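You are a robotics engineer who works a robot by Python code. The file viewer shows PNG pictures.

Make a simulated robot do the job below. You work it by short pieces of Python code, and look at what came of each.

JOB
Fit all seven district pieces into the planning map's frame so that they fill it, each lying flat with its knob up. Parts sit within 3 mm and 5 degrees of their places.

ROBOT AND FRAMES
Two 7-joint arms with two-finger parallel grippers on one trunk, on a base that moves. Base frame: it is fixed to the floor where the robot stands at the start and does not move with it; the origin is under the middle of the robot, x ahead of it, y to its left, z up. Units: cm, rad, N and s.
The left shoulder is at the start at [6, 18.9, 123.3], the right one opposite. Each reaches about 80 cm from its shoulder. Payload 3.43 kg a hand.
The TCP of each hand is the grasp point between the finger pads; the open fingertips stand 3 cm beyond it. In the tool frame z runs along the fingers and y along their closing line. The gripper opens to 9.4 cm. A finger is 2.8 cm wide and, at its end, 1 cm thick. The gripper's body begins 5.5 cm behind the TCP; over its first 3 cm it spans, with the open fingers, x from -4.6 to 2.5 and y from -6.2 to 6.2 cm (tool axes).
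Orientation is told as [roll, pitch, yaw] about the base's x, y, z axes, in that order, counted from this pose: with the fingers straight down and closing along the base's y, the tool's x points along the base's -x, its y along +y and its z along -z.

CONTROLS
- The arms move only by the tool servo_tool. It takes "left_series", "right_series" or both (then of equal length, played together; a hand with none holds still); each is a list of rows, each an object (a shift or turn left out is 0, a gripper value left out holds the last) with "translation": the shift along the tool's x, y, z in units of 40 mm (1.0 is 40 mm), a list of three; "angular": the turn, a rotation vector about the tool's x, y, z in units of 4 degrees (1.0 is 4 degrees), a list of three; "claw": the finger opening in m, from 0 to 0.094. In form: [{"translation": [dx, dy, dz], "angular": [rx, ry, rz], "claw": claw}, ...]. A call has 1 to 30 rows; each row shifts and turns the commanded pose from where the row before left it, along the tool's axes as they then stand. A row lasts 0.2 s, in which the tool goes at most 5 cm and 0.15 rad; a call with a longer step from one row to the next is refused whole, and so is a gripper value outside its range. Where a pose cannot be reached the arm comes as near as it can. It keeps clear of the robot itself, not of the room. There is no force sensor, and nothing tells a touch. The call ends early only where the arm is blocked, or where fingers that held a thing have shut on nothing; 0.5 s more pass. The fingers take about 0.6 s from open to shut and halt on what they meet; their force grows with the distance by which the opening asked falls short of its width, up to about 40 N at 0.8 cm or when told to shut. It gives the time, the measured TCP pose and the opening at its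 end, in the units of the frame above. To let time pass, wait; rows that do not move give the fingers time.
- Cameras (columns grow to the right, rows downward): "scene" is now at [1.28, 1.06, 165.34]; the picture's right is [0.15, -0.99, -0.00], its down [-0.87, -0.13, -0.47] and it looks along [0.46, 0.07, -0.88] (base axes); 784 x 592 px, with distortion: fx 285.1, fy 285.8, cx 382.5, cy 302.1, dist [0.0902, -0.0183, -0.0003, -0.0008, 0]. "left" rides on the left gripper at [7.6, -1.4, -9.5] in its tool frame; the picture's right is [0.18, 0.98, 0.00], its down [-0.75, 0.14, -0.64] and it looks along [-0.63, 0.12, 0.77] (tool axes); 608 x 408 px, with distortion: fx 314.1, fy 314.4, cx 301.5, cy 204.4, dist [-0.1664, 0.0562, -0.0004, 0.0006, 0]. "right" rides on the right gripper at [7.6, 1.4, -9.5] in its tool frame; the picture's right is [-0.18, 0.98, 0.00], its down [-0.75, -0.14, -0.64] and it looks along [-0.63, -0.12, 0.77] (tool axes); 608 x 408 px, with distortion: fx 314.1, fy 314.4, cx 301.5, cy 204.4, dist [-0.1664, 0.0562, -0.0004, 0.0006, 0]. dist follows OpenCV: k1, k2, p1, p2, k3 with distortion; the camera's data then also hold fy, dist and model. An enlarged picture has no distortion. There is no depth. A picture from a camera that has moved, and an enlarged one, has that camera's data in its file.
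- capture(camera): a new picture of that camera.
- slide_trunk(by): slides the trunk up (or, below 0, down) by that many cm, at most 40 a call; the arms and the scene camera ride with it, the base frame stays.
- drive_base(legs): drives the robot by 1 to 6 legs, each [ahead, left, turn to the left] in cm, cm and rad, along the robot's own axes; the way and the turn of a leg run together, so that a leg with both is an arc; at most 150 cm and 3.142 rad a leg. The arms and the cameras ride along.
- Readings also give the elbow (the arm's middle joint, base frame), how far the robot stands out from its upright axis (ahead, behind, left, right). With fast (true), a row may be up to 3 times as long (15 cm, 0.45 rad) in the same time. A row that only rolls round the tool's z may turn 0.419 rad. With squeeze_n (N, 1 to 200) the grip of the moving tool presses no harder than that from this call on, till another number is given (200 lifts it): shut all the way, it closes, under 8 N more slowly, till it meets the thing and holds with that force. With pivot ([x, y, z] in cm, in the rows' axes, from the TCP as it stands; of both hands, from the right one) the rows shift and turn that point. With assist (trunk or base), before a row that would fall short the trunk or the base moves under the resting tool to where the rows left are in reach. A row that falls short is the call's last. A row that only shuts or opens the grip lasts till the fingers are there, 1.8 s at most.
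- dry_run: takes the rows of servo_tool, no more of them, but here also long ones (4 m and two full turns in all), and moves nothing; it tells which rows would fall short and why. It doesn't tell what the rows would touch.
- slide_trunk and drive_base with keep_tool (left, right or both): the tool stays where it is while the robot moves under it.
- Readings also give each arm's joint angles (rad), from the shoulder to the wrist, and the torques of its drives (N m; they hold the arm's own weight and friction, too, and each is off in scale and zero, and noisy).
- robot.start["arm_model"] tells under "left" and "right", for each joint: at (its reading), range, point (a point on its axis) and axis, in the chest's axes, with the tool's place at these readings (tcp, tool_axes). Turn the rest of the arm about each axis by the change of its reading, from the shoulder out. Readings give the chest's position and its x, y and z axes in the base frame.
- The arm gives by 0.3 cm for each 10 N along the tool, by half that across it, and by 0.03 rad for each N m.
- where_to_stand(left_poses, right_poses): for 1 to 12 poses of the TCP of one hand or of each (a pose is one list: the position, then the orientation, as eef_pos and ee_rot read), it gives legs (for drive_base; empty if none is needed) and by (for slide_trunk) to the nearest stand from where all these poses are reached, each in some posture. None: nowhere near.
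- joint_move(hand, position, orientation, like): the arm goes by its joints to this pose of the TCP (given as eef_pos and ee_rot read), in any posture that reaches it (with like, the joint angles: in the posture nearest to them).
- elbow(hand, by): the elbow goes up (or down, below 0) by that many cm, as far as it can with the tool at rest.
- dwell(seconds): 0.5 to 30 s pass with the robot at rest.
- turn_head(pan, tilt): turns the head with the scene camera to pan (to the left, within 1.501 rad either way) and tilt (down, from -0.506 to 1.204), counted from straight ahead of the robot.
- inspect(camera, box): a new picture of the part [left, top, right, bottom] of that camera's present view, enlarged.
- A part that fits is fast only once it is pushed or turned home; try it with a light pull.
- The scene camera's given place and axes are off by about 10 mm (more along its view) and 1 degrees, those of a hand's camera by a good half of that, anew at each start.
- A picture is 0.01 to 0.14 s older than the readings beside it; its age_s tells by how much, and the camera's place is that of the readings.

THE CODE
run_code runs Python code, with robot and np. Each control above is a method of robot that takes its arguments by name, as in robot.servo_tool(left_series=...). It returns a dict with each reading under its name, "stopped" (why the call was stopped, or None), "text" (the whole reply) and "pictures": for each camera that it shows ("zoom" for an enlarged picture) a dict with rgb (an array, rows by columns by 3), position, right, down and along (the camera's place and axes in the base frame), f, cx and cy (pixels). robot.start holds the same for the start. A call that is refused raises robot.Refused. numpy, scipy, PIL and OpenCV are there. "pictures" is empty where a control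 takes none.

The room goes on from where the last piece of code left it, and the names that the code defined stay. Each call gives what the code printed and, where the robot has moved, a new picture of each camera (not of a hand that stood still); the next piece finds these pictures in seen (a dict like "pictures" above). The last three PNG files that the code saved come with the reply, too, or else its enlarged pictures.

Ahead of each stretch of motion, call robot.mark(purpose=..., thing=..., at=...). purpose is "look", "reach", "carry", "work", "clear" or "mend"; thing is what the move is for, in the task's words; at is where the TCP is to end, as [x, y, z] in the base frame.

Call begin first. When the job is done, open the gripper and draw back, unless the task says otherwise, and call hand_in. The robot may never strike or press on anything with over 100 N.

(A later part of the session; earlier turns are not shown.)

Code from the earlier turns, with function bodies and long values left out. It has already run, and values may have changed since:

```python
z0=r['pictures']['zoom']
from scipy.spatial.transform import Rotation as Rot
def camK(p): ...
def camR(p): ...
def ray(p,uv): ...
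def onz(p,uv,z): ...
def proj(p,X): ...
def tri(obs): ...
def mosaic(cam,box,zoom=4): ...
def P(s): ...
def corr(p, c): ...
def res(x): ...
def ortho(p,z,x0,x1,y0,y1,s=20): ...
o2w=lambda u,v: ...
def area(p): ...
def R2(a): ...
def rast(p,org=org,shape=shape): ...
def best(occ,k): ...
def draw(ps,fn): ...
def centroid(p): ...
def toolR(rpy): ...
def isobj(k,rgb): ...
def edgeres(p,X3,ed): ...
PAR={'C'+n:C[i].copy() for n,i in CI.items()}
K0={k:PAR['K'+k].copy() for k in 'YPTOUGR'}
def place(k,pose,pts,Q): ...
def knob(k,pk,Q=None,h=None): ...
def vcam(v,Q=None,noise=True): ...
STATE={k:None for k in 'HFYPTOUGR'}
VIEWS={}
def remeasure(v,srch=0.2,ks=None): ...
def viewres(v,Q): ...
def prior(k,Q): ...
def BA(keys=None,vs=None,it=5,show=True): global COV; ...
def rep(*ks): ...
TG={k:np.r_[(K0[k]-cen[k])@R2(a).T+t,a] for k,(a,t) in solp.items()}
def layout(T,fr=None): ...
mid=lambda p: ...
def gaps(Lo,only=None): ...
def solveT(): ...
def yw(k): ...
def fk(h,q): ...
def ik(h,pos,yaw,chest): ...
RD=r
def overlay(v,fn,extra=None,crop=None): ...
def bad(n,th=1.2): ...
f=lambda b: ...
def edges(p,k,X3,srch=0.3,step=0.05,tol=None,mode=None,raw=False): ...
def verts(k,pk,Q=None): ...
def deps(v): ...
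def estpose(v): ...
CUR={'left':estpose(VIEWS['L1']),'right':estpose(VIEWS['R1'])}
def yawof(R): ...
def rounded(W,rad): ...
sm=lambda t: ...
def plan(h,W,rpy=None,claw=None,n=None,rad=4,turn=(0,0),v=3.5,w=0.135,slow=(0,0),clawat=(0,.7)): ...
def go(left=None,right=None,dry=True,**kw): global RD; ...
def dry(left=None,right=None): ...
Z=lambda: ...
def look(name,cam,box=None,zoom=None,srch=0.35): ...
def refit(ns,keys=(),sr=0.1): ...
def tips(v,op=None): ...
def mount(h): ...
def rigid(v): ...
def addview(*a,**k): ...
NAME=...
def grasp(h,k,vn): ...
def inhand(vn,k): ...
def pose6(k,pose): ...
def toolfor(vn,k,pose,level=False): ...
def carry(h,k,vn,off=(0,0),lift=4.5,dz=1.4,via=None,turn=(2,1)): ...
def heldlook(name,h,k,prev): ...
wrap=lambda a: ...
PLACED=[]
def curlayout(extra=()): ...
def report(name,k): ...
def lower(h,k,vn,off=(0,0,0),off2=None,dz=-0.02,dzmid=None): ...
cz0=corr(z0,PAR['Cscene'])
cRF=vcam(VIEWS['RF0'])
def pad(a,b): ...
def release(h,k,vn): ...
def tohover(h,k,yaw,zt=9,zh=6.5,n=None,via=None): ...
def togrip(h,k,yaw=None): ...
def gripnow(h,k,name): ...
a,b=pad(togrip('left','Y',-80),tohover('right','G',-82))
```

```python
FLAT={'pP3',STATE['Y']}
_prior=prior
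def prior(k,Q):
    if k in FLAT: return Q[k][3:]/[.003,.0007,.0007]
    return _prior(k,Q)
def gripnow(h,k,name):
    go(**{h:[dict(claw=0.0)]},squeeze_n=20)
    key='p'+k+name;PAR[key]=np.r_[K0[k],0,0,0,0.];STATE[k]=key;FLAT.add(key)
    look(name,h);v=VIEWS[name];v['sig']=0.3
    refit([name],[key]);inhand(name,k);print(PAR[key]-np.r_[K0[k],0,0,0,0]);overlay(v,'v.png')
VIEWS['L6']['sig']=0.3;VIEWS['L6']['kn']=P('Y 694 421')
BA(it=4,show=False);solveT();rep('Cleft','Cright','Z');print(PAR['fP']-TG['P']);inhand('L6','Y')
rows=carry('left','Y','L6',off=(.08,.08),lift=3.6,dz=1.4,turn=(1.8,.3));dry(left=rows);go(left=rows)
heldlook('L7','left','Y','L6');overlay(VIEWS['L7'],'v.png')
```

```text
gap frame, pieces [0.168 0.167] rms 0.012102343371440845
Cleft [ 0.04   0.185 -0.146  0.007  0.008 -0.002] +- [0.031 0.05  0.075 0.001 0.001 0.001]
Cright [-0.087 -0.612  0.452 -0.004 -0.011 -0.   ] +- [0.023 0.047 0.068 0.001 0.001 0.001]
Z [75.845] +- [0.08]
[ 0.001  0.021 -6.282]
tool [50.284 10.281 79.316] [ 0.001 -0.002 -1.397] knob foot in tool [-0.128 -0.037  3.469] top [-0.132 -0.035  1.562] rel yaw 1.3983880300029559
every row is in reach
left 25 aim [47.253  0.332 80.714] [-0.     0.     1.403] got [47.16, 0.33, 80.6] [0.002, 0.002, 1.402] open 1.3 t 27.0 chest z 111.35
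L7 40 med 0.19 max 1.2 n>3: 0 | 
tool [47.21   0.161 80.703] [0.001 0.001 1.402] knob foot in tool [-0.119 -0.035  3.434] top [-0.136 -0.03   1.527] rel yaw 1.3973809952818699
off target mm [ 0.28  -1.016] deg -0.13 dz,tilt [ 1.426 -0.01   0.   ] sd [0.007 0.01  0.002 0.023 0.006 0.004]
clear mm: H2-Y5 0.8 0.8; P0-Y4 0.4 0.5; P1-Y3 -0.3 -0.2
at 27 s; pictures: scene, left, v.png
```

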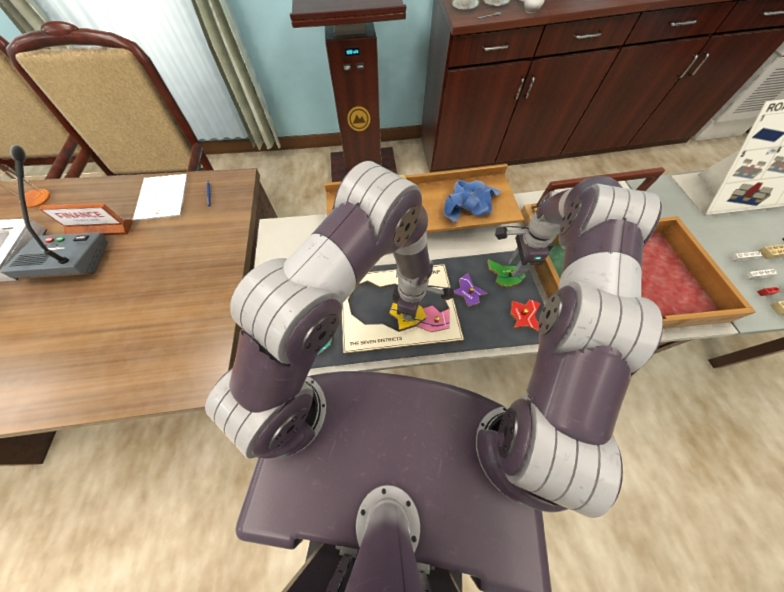

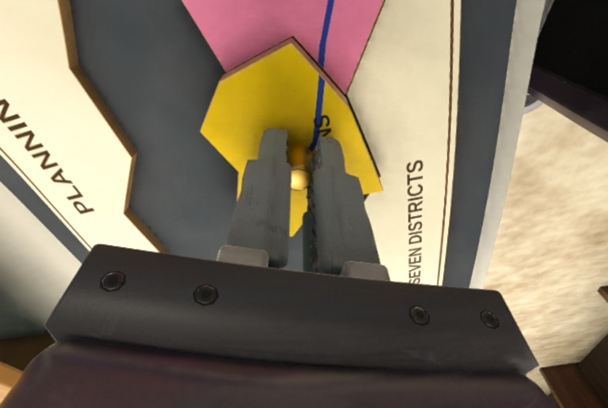

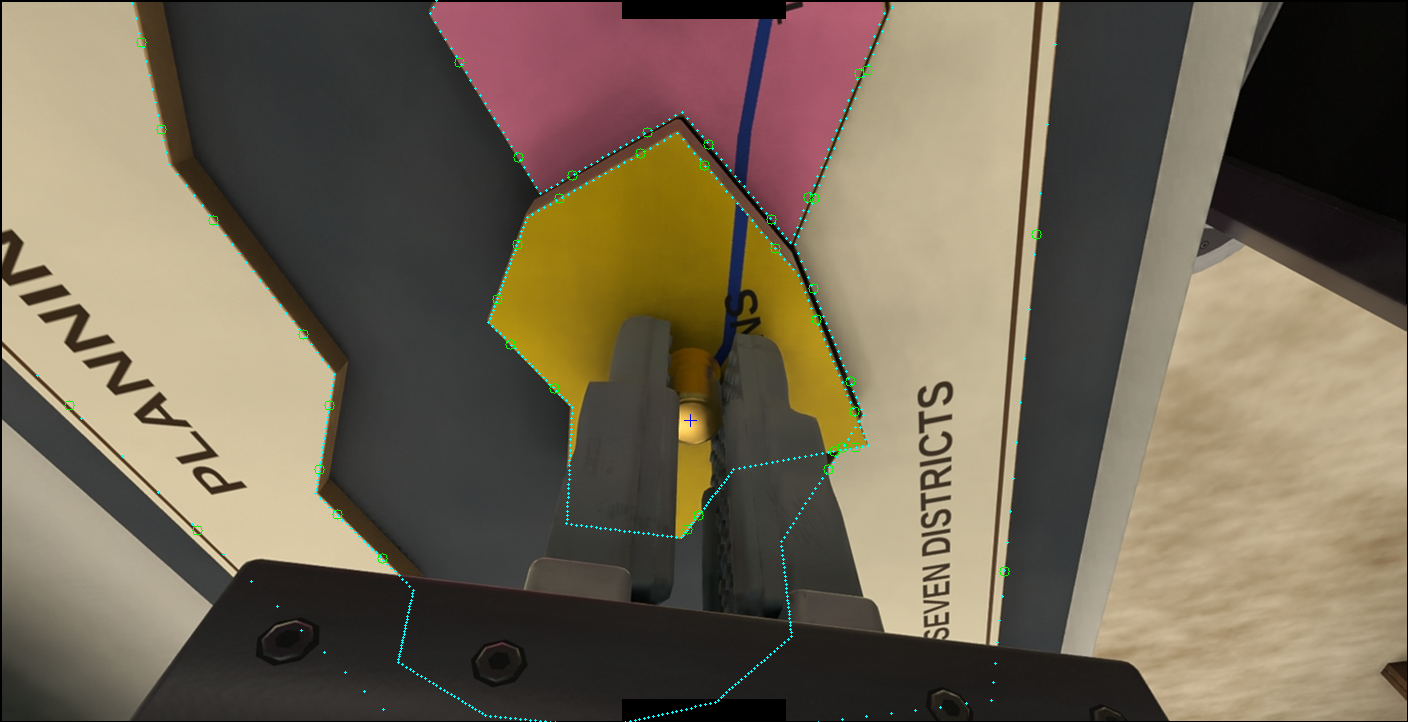

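```python
lower('left','Y','L7',off=(.06,.09,0),off2=(-.01,0.01,0),dz=-0.02)
heldlook('L8','left','Y','L7');overlay(VIEWS['L8'],'v.png')
```

```text
left 5 aim [47.167  0.271 79.257] [0.    0.    1.404] got [47.16, 0.19, 79.3] [0.0, 0.002, 1.4] open 1.3 t 28.3 chest z 111.35
L8 40 med 0.31 max 2.2 n>3: 0 | 
tool [47.171  0.255 79.359] [0.002 0.002 1.401] knob foot in tool [-0.12  -0.035  3.433] top [-0.137 -0.031  1.526] rel yaw 1.3971711465128385
off target mm [-0.131 -0.101] deg -0.15 dz,tilt [ 0.083 -0.011  0.002] sd [0.006 0.01  0.002 0.023 0.006 0.004]
clear mm: H2-Y5 0.8 0.9; P0-Y4 0.7 0.8; P1-Y3 0.7 0.8
at 28 s; pictures: scene, left, v.png
```

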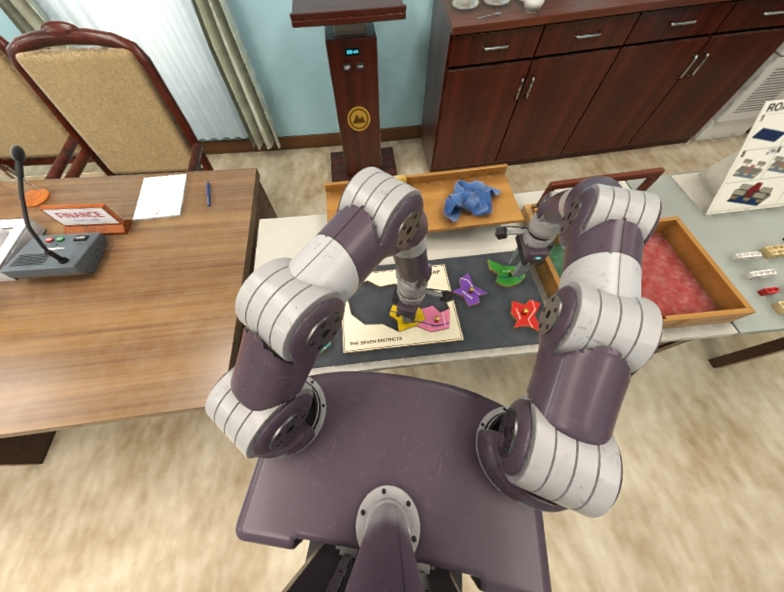

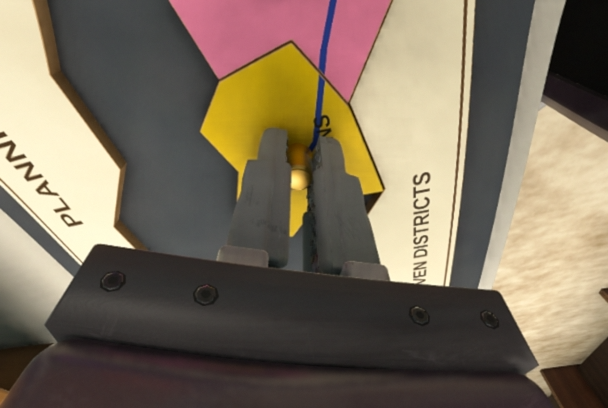

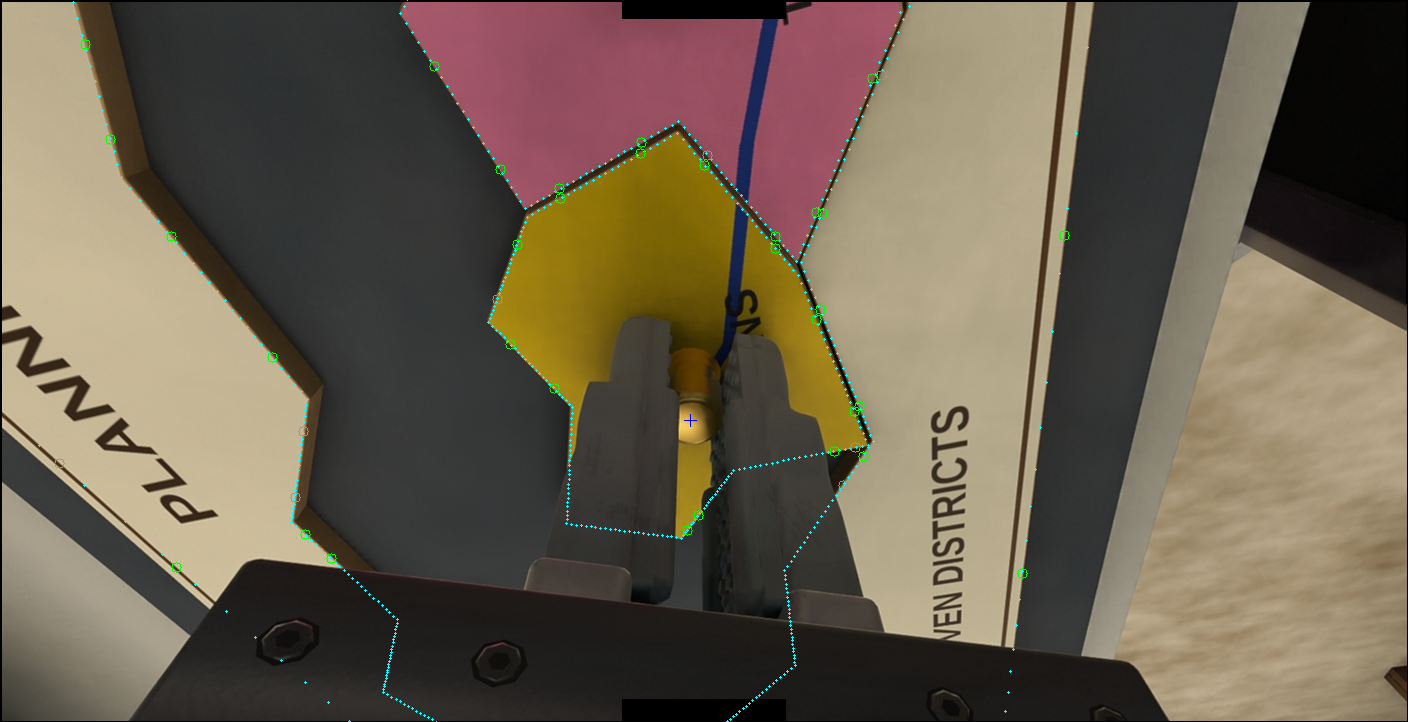

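```python
look('R8','right');refit(['R8']);CUR['right']=estpose(VIEWS['R8']);print(CUR['right'][0])
overlay(VIEWS['R8'],'r.png')
release('left','Y','L8')
a,b=pad(tohover('left','T',60),togrip('right','G'));dry(a,b);go(a,b)
gripnow('right','G','R9')
look('L9','left');look('S9','scene');refit(['L9','S9'],['fP','fY'])
def status():
    for k in PLACED:
        q=PAR[STATE[k]];print(k,'off mm',((q[:2]-TG[k][:2])*10).round(2),'deg',np.degrees(wrap(q[2]-TG[k][2])).round(2),q[3:])
status()
```

```text
R8 38 med 0.15 max 1.0 n>3: 0 | 
[ 65.873 -29.513  82.416]
left 1 aim [47.171  0.255 79.359] [0.002 0.002 1.401] got [47.08, 0.17, 79.17] [0.001, 0.0, 1.409] open 3.22 t 28.8 chest z 111.35
every row is in reach
left 14 aim [36.223 24.67  82.345] [0.    0.    1.047] got [36.11, 24.63, 82.1] [-0.002, -0.001, 1.052] open 3.22 t 32.0 chest z 111.27
right 14 aim [ 66.016 -29.377  79.195] [ 0.    -0.    -1.436] got [65.91, -29.39, 79.26] [0.001, 0.007, -1.434] open 3.18 t 32.0 chest z 111.27
right 1 aim [ 66.016 -29.377  79.195] [ 0.    -0.    -1.436] got [65.87, -29.27, 79.27] [0.003, 0.0, -1.435] open 1.26 t 33.5 chest z 111.28
R9 40 med 0.34 max 2.0 n>3: 0 | 
tool [ 66.029 -29.243  79.229] [-0.    -0.    -1.436] knob foot in tool [-0.117 -0.058  3.384] top [-0.117 -0.058  1.477] rel yaw 1.4343714870363387
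[-0.028  0.01  -0.001  0.     0.    -0.   ]
L9 20 med 0.18 max 0.6 n>3: 0 | S9 100 med 0.15 max 1.0 n>3: 0 | 
P off mm [-0.13 -0.01] deg 0.25 []
Y off mm [-0.79 -0.35] deg -0.13 []
at 34 s; pictures: scene, right, left, r.png, v.png
```

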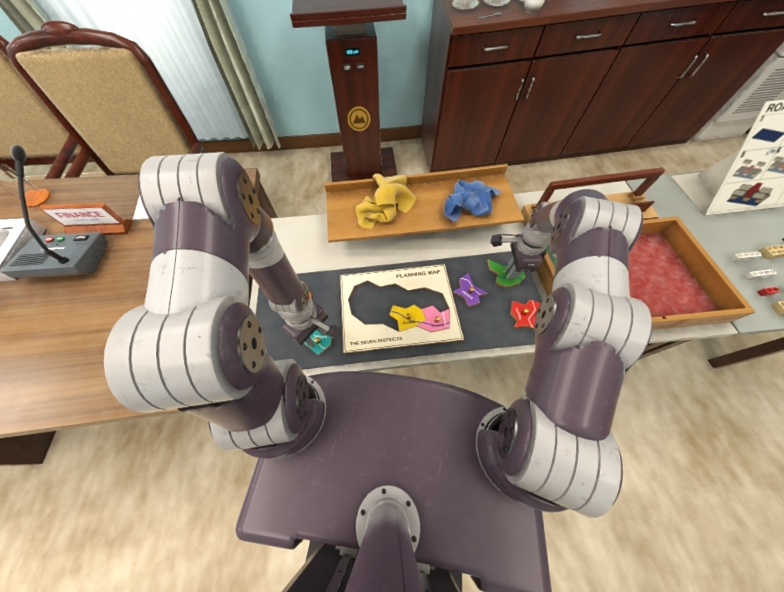

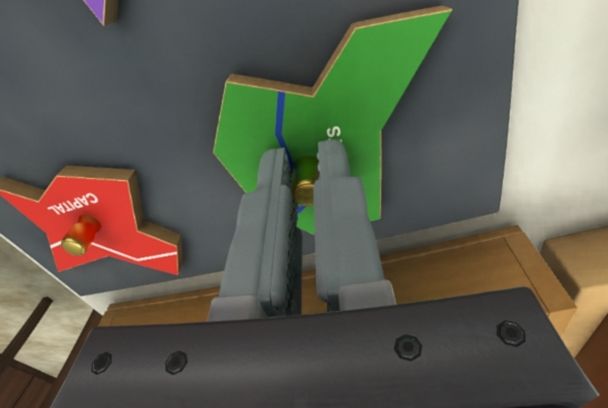

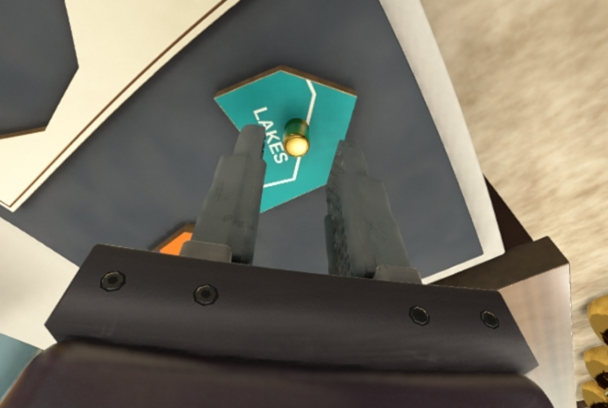

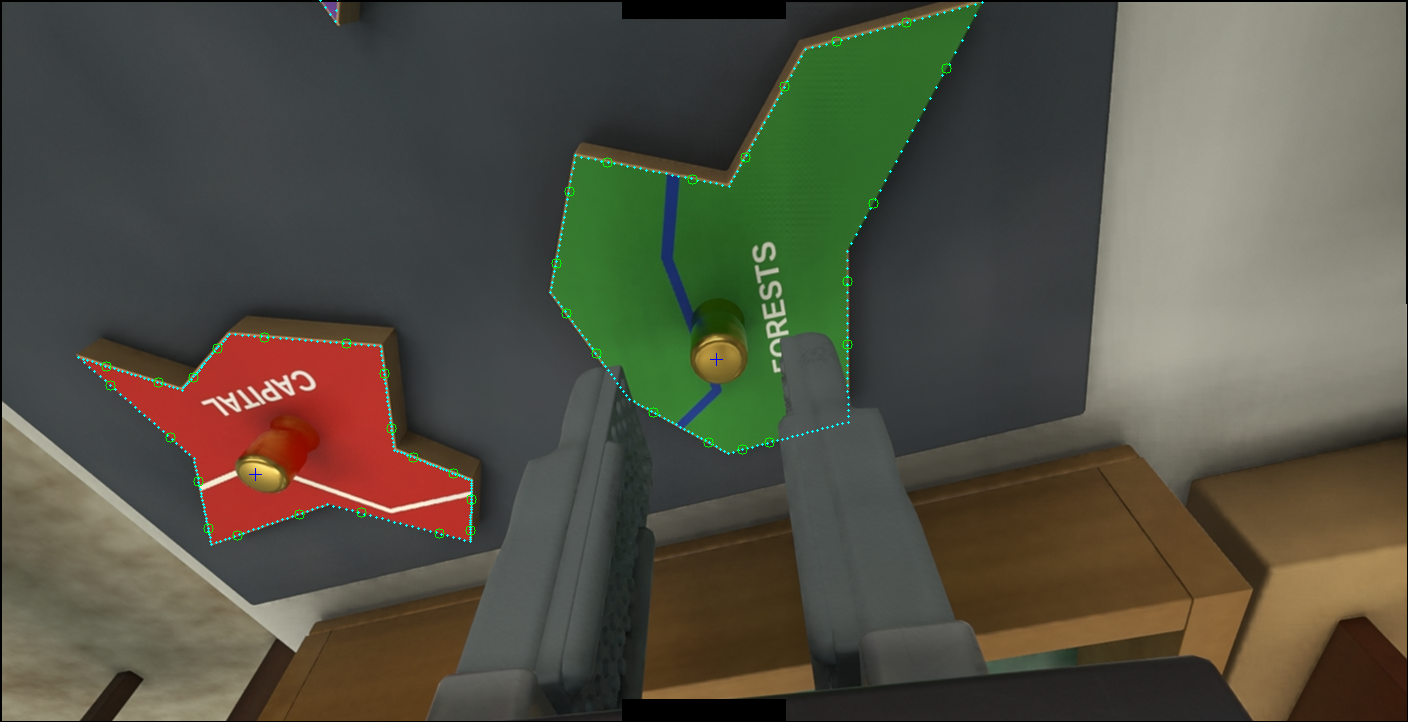

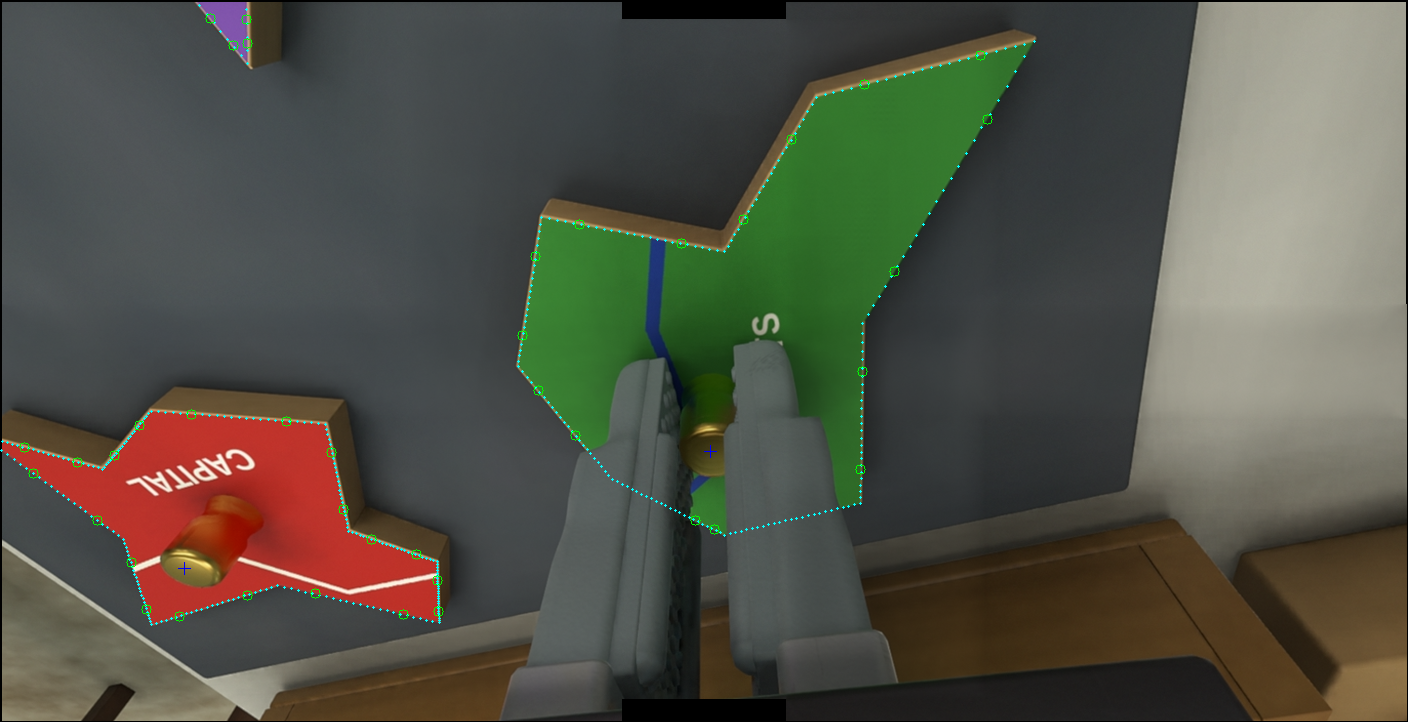

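```python
PRI={}
_prior2=prior
def prior(k,Q):
    if k in PRI: return (Q[k][:3]-PRI[k])/[.08,.08,.015]
    return _prior2(k,Q)
def rekey(tag,views=()):
    for j in PLACED:
        key='f'+j+tag;PAR[key]=PAR[STATE[j]][:3].copy();PRI[key]=PAR[key].copy();STATE[j]=key
        for n in views: VIEWS[n]['state'][j]=key
rekey('9',['L9','S9','R9'])
def release(h,k,vn):
    CUR[h]=estpose(VIEWS[vn]);p=CUR[h][0]
    robot.mark(purpose='clear',thing=NAME[k],at=[float(p[0]),float(p[1]),float(p[2]+6)])
    go(**{h:[dict(claw=0.032)]})
    if k not in PLACED: PLACED.append(k)
    rekey(vn)
VIEWS['R8']['kn']=P('G 718 358;R 262 475')
BA(it=3,show=False);solveT();rep('Z');status();inhand('R9','G')
rows=carry('right','G','R9',off=(.08,.08),lift=4.6,dz=1.4,turn=(2.2,1.2));dry(right=rows);go(right=rows)
heldlook('R10','right','G','R9');overlay(VIEWS['R10'],'v.png')
```

```text
gap frame, pieces [0.168 0.168] rms 0.011717722101341461
Z [75.839] +- [0.075]
P off mm [-0.11  0.01] deg 0.27 []
Y off mm [-0.82 -0.33] deg -0.14 []
tool [ 66.004 -29.241  79.237] [ 0.    -0.    -1.435] knob foot in tool [-0.123 -0.019  3.398] top [-0.123 -0.018  1.517] rel yaw 1.4342881194056367
every row is in reach
right 29 aim [47.521  9.445 80.637] [0.    0.    1.791] got [47.49, 9.5, 80.6] [0.006, 0.001, 1.79] open 1.26 t 39.7 chest z 111.33
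R10 48 med 0.14 max 1.0 n>3: 0 | 
tool [47.465  9.424 80.644] [0.004 0.    1.79 ] knob foot in tool [-0.119 -0.021  3.402] top [-0.12  -0.019  1.52 ] rel yaw -4.848311695109336
off target mm [0.127 0.525] deg -0.02 dz,tilt [ 1.402 -0.001  0.003] sd [0.007 0.008 0.001 0.012 0.003 0.005]
clear mm: G6-H3 1.0 1.1; G7-H4 1.4 1.3; G3-Y8 2.0 2.0; G4-Y7 0.7 0.8; G5-Y6 1.5 1.6
at 40 s; pictures: scene, right, v.png
```

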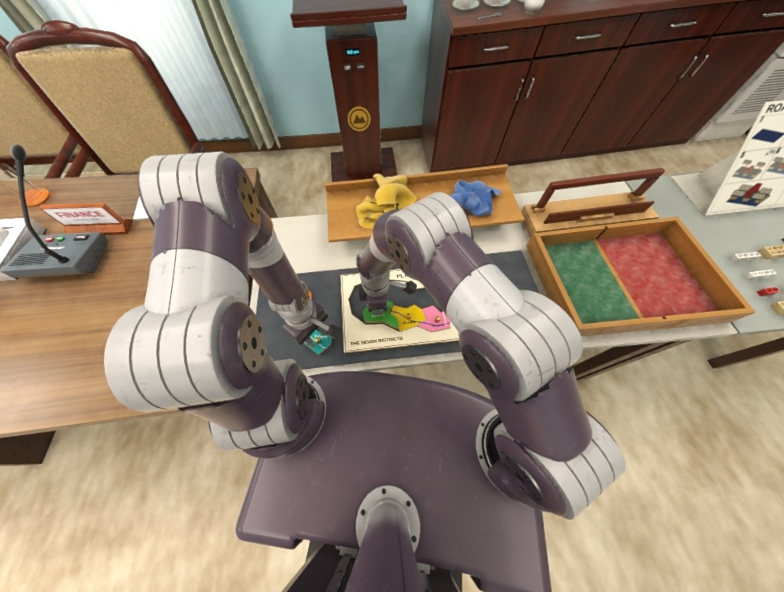

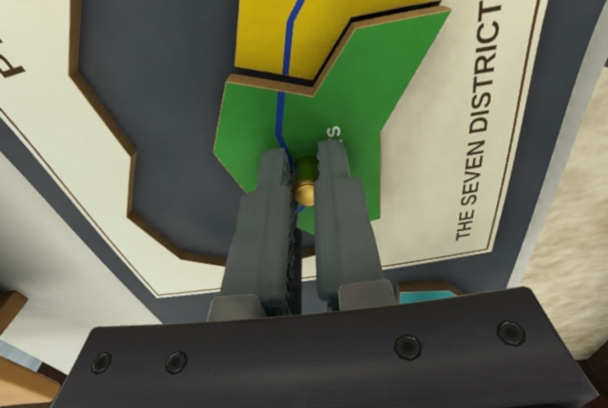

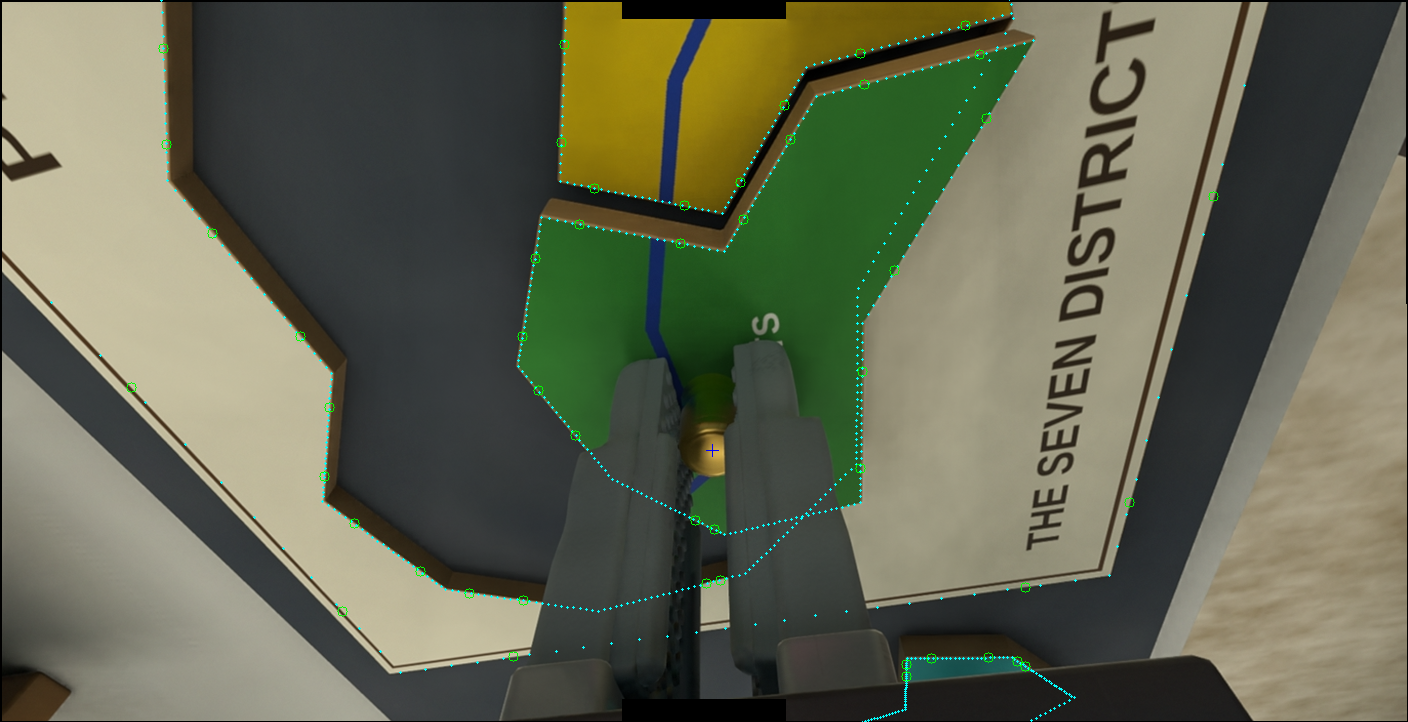

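```python
lower('right','G','R10',off=(0.0,.06,0),off2=(-.03,0.0,0),dz=-0.05)
heldlook('R11','right','G','R10');overlay(VIEWS['R11'],'v.png')
```

```text
right 5 aim [47.409  9.368 79.19 ] [0.    0.    1.791] got [47.26, 9.5, 79.26] [-0.004, 0.003, 1.791] open 1.26 t 41.3 chest z 111.33
R11 46 med 0.13 max 4.8 n>3: 2 | 
tool [47.334  9.392 79.263] [-0.004  0.001  1.79 ] knob foot in tool [-0.119 -0.021  3.402] top [-0.121 -0.018  1.521] rel yaw -4.848296428939607
off target mm [-0.893  0.226] deg -0.01 dz,tilt [ 0.023 -0.001 -0.006] sd [0.007 0.008 0.001 0.012 0.003 0.005]
clear mm: G6-H3 0.2 0.2; G7-H4 0.3 0.2; G3-Y8 1.5 1.6; G4-Y7 1.4 1.6; G5-Y6 1.5 1.6
at 41 s; pictures: scene, right, v.png
```

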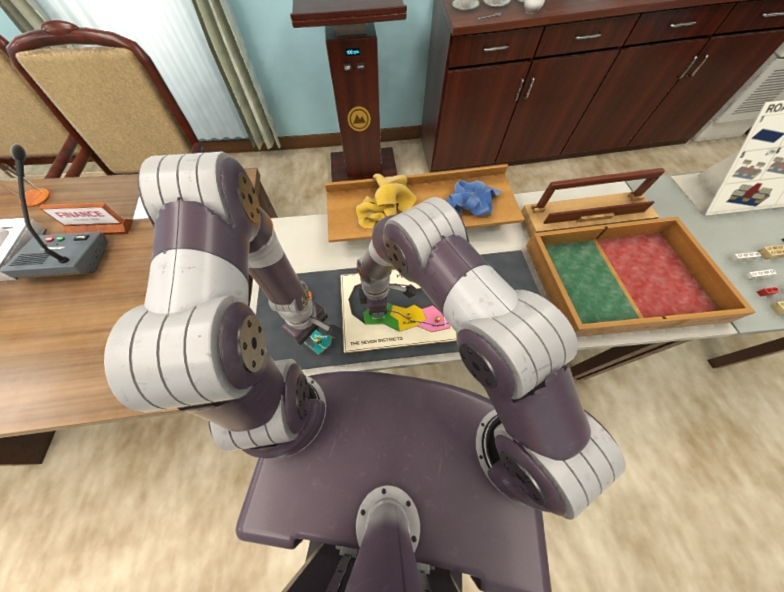

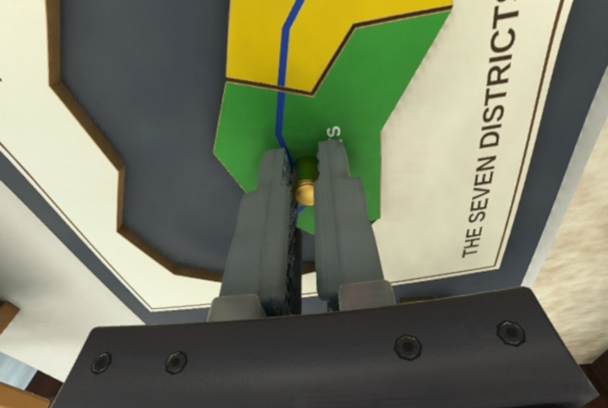

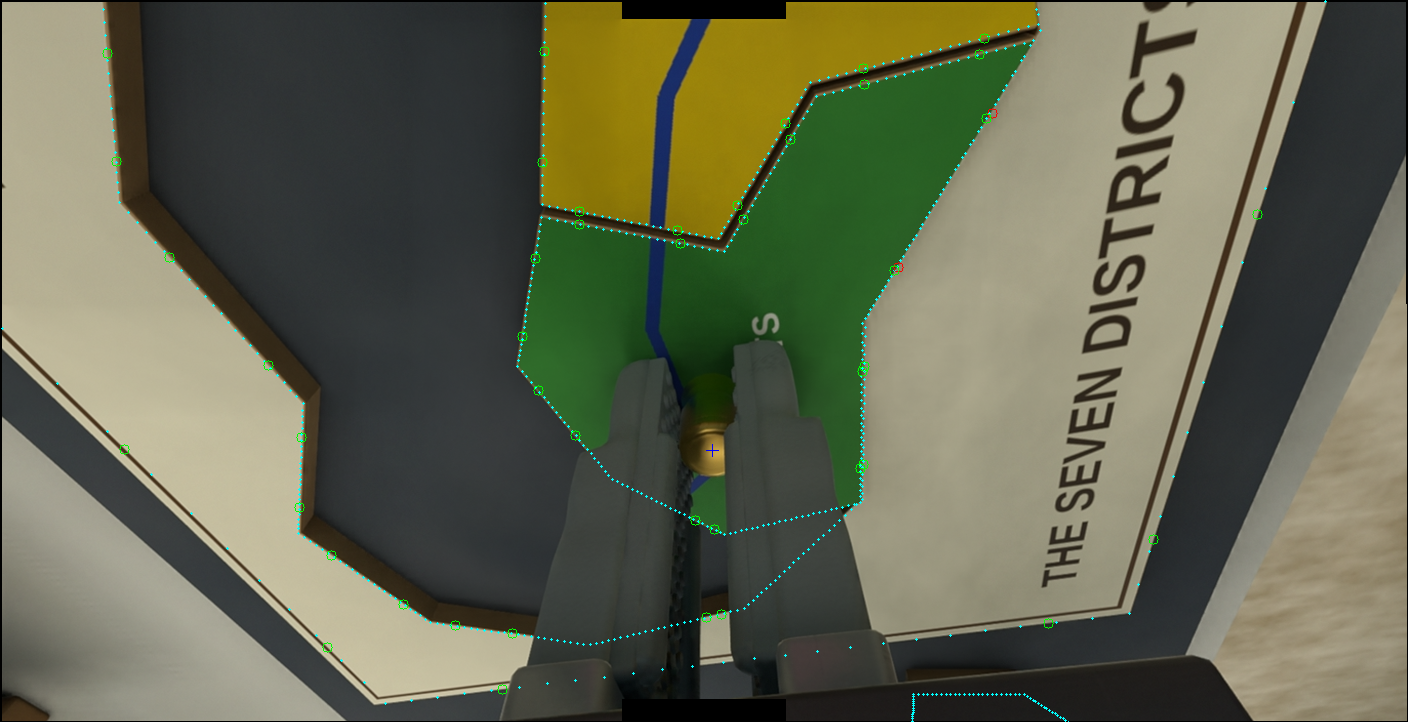

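```python
look('L11','left');refit(['L11']);CUR['left']=estpose(VIEWS['L11']);print(CUR['left'][0])
release('right','G','R11')
a,b=pad(togrip('left','T'),tohover('right','R',0));dry(a,b);go(a,b)
gripnow('left','T','L12')
look('R12','right');look('S12','scene');refit(['L12','R12','S12'],[STATE[j] for j in PLACED]+[STATE['T']]);status();overlay(VIEWS['S12'],'s.png')
```

```text
L11 22 med 0.19 max 0.9 n>3: 0 | 
[36.095 24.759 82.202]
right 1 aim [47.334  9.392 79.263] [-0.004  0.001  1.79 ] got [47.27, 9.45, 79.27] [-0.002, 0.003, 1.791] open 3.19 t 41.9 chest z 111.34
every row is in reach
left 19 aim [36.229 24.688 79.189] [0.    0.    1.053] got [36.29, 24.58, 79.29] [-0.002, -0.001, 1.052] open 3.22 t 45.9 chest z 111.34
right 19 aim [ 53.174 -32.412  82.339] [-0.  0.  0.] got [53.25, -32.48, 82.17] [0.002, 0.003, 0.007] open 3.19 t 45.9 chest z 111.34
left 1 aim [36.229 24.688 79.189] [0.    0.    1.053] got [36.31, 24.61, 79.29] [0.002, -0.001, 1.051] open 1.32 t 47.1 chest z 111.35
L12 18 med 0.14 max 0.6 n>3: 0 | 
tool [36.307 24.584 79.237] [0.003 0.    1.052] knob foot in tool [-0.046 -0.014  3.398] top [-0.046 -0.009  1.516] rel yaw -1.0464594166564505
[ 0.104 -0.067  0.006  0.     0.    -0.   ]
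L12 18 med 0.12 max 0.6 n>3: 0 | R12 38 med 0.28 max 2.2 n>3: 0 | S12 116 med 0.14 max 0.8 n>3: 0 | 
P off mm [-0.1  0. ] deg 0.26 []
Y off mm [-0.8  -0.33] deg -0.15 []
G off mm [-0.69 -0.27] deg -0.14 []
at 47 s; pictures: scene, right, left, v.png, s.png
```

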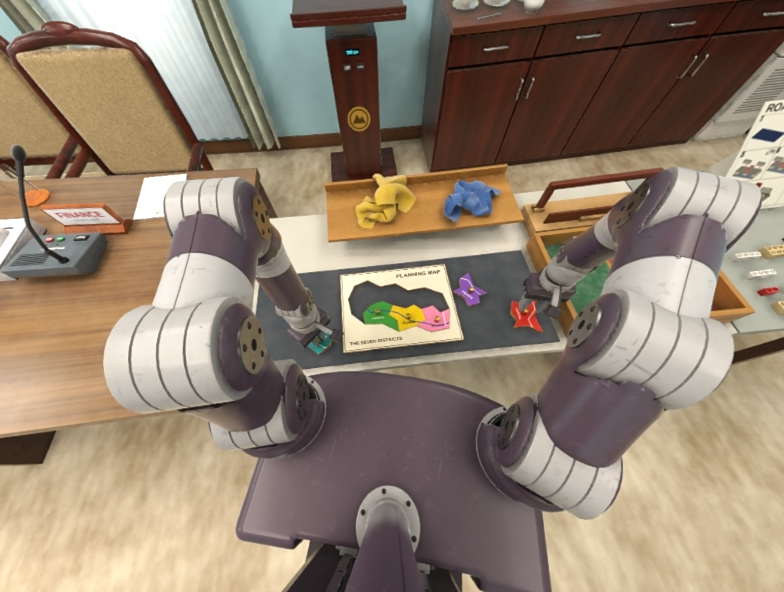

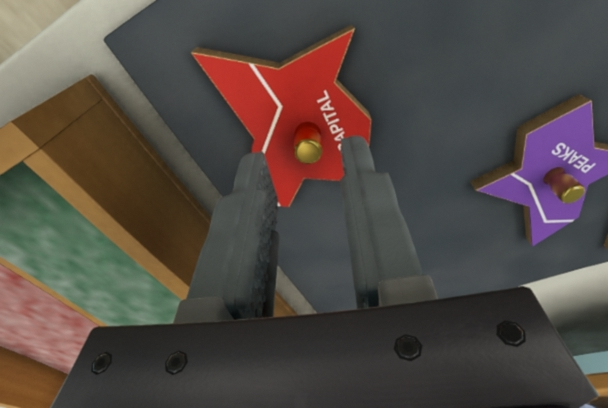

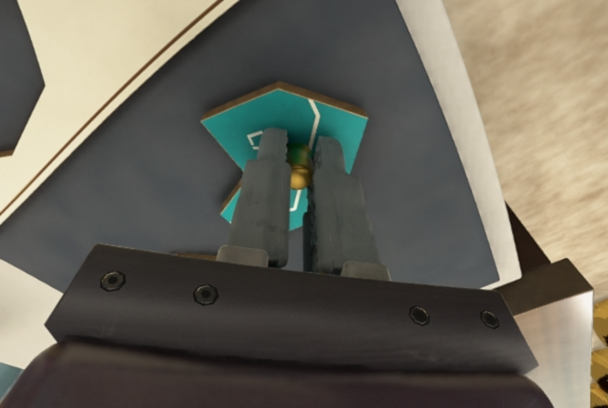

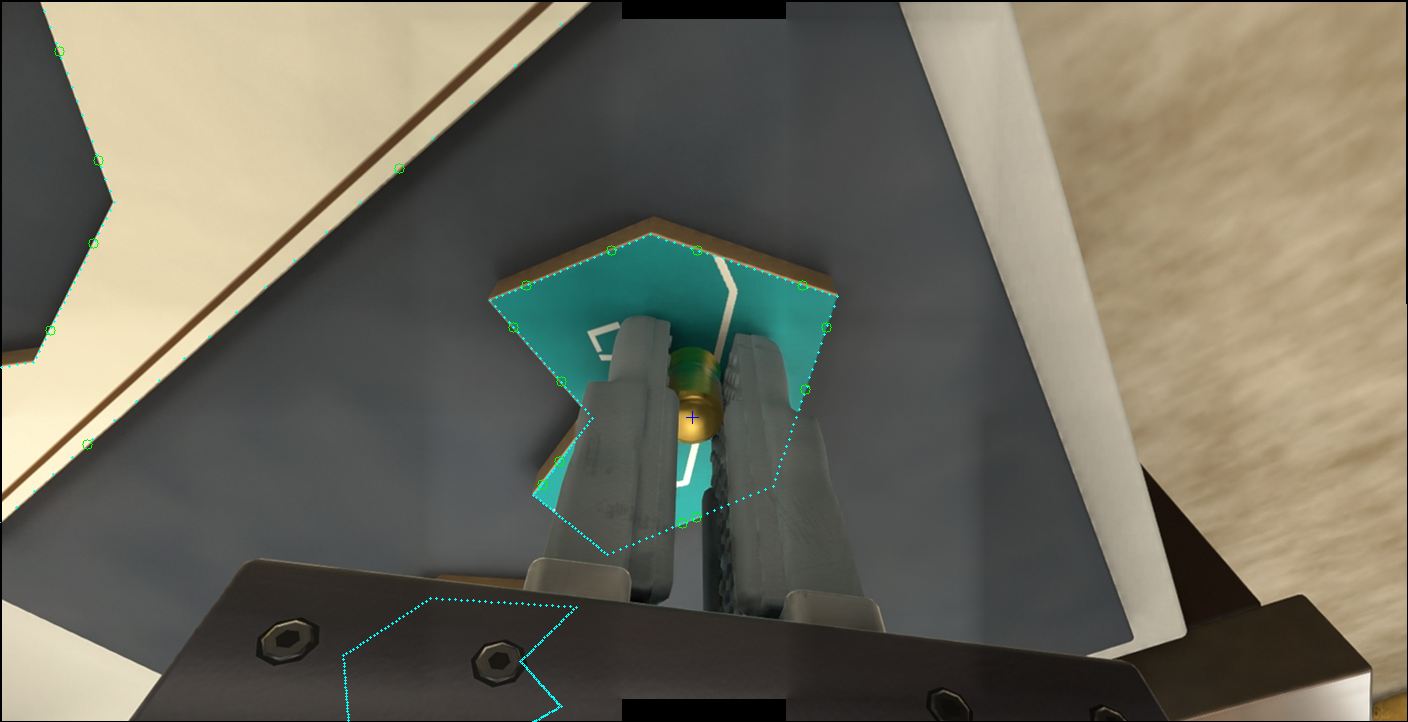

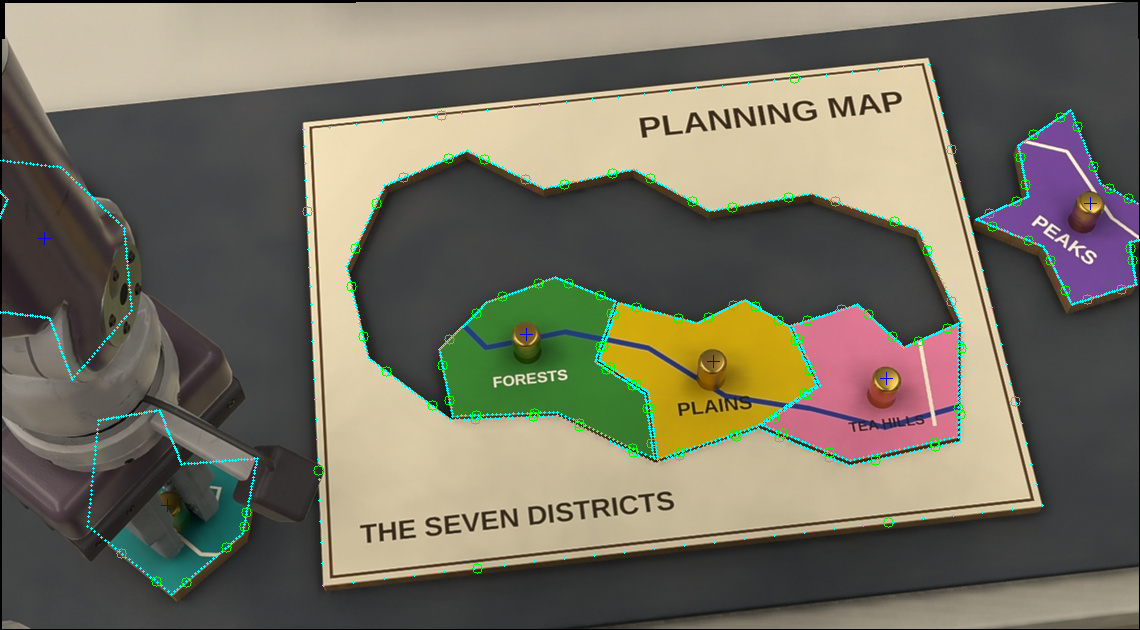

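```python
def bestoff(k,lim=0.1):
    Lo=curlayout();bs=[]
    for dx in np.arange(-lim,lim+.001,.01):
        for dy in np.arange(-lim,lim+.001,.01):
            Lo[k]=verts(k,TG[k]+[dx,dy,0])[:,:2];g=gaps(Lo,k)[0];bs.append((g.min()-.062-.05*np.hypot(dx,dy),dx,dy))
    b=max(bs);print('best offset',np.array(b)*10);return np.array([b[1],b[2],0])
BA(it=2,show=False);solveT();bo=bestoff('T')
rows=carry('left','T','L12',off=bo[:2],lift=4.6,dz=1.4,turn=(2.2,1.2));dry(left=rows);go(left=rows)
heldlook('L13','left','T','L12');overlay(VIEWS['L13'],'v.png')
```

```text
gap frame, pieces [0.166 0.169] rms 0.012225966628679266
best offset [ 1.034 -0.     0.4  ]
every row is in reach
left 26 aim [54.978 -5.294 80.653] [ 0.     0.    -1.834] got [54.83, -5.35, 80.64] [0.002, 0.001, -1.835] open 1.32 t 52.6 chest z 111.39
L13 48 med 0.30 max 3.0 n>3: 1 | 
tool [54.842 -5.21  80.745] [ 0.001  0.002 -1.833] knob foot in tool [-0.057 -0.005  3.436] top [-0.051 -0.004  1.556] rel yaw -1.045713595558429
off target mm [-1.318  1.223] deg 0.07 dz,tilt [ 1.454 -0.001 -0.   ] sd [0.009 0.015 0.004 0.025 0.004 0.01 ]
clear mm: H13-T6 2.5 2.6; H14-T5 2.9 3.0; P2-T2 0.5 0.5; P3-T3 -0.3 -0.4; P4-T4 0.6 0.5
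at 53 s; pictures: scene, left, v.png
```

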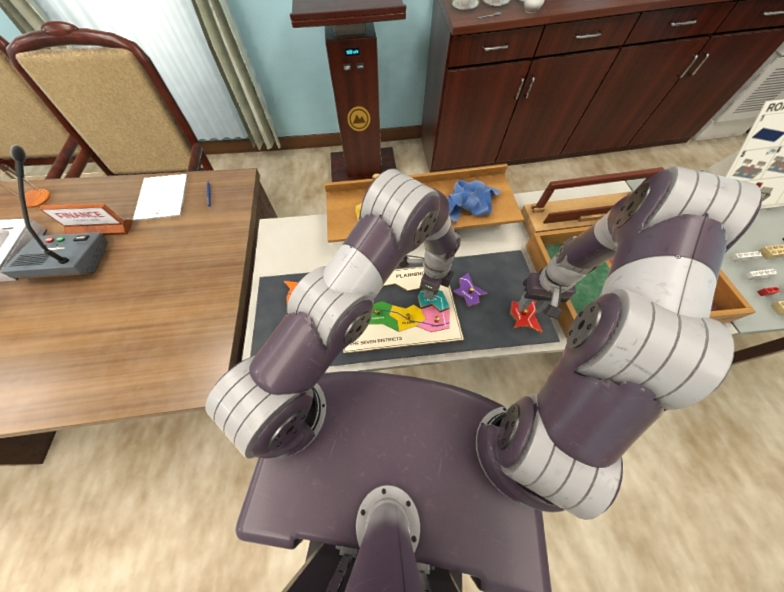

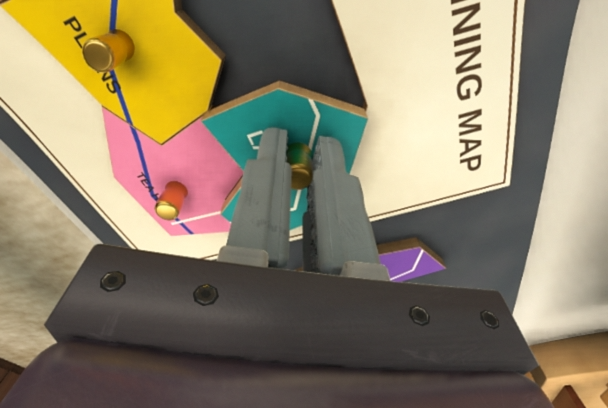

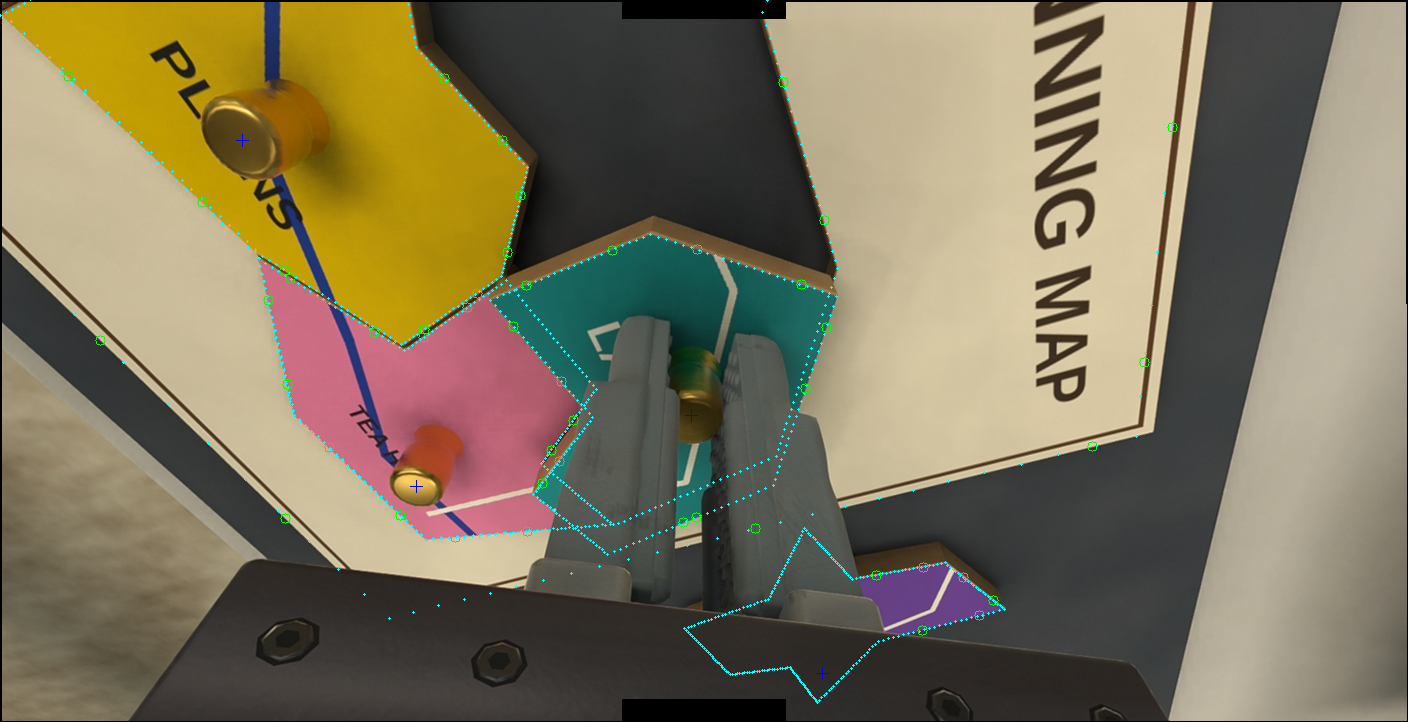

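```python
def lower(h,k,vn,off=(0,0,0),off2=None,dz=-0.05,stop=None):
    CUR[h]=estpose(VIEWS[vn]);q=PAR[VIEWS[vn]['state'][k]];p0,R0_=CUR[h]
    off=np.array(off,float);off2=off if off2 is None else np.array(off2,float)
    da=wrap(TG[k][2]+off[2]-q[2]);Rn=Rot.from_euler('z',da).as_matrix()@R0_
    base=R2(da)@(p0[:2]-q[:2])+TG[k][:2];z0_=p0[2]-q[3]
    if stop is not None: W=[np.r_[base+off[:2],z0_+(q[3]+stop)/2],np.r_[base+off[:2],z0_+stop]]
    else:
        z1_=max(q[3]-.15,min(q[3],1.1))
        W=[np.r_[base+off[:2]+g*(off2-off)[:2],z0_+z1_+f*(dz-z1_)] for f,g in((0,0),(.18,0),(.42,0),(.68,.2),(.9,.7),(1,1))]
    robot.mark(purpose='carry',thing=NAME[k],at=[float(W[-1][0]),float(W[-1][1]),float(z0_)])
    rows=[];R=R0_;p=p0
    for w in W:
        rows.append(dict(translation=(R.T@(w-p)/4).tolist(),angular=(np.degrees(Rot.from_matrix(R.T@Rn).as_rotvec())/4).tolist()));p,R=w,Rn
    go(**{h:rows})
lower('left','T','L13',off=(0.01,.04,0),off2=(.01,0.0,0),dz=-0.03)
heldlook('L14','left','T','L13');overlay(VIEWS['L14'],'v.png')
```

```text
left 6 aim [54.984 -5.332 79.261] [ 0.001  0.002 -1.834] got [54.99, -5.31, 79.3] [0.002, 0.0, -1.835] open 1.32 t 54.1 chest z 111.4
L14 54 med 0.31 max 3.5 n>3: 2 | 
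tool [55.067 -5.302 79.249] [ 0.002 -0.001 -1.832] knob foot in tool [-0.057 -0.01   3.431] top [-0.05  -0.004  1.551] rel yaw -1.0461462390977112
off target mm [0.895 0.221] deg 0.09 dz,tilt [-0.037 -0.004  0.002] sd [0.008 0.015 0.005 0.025 0.004 0.01 ]
clear mm: H13-T6 0.1 0.2; H14-T5 1.1 1.2; P2-T2 2.0 2.1; P3-T3 2.0 2.0; P4-T4 1.9 1.8
at 54 s; pictures: scene, left, v.png
```

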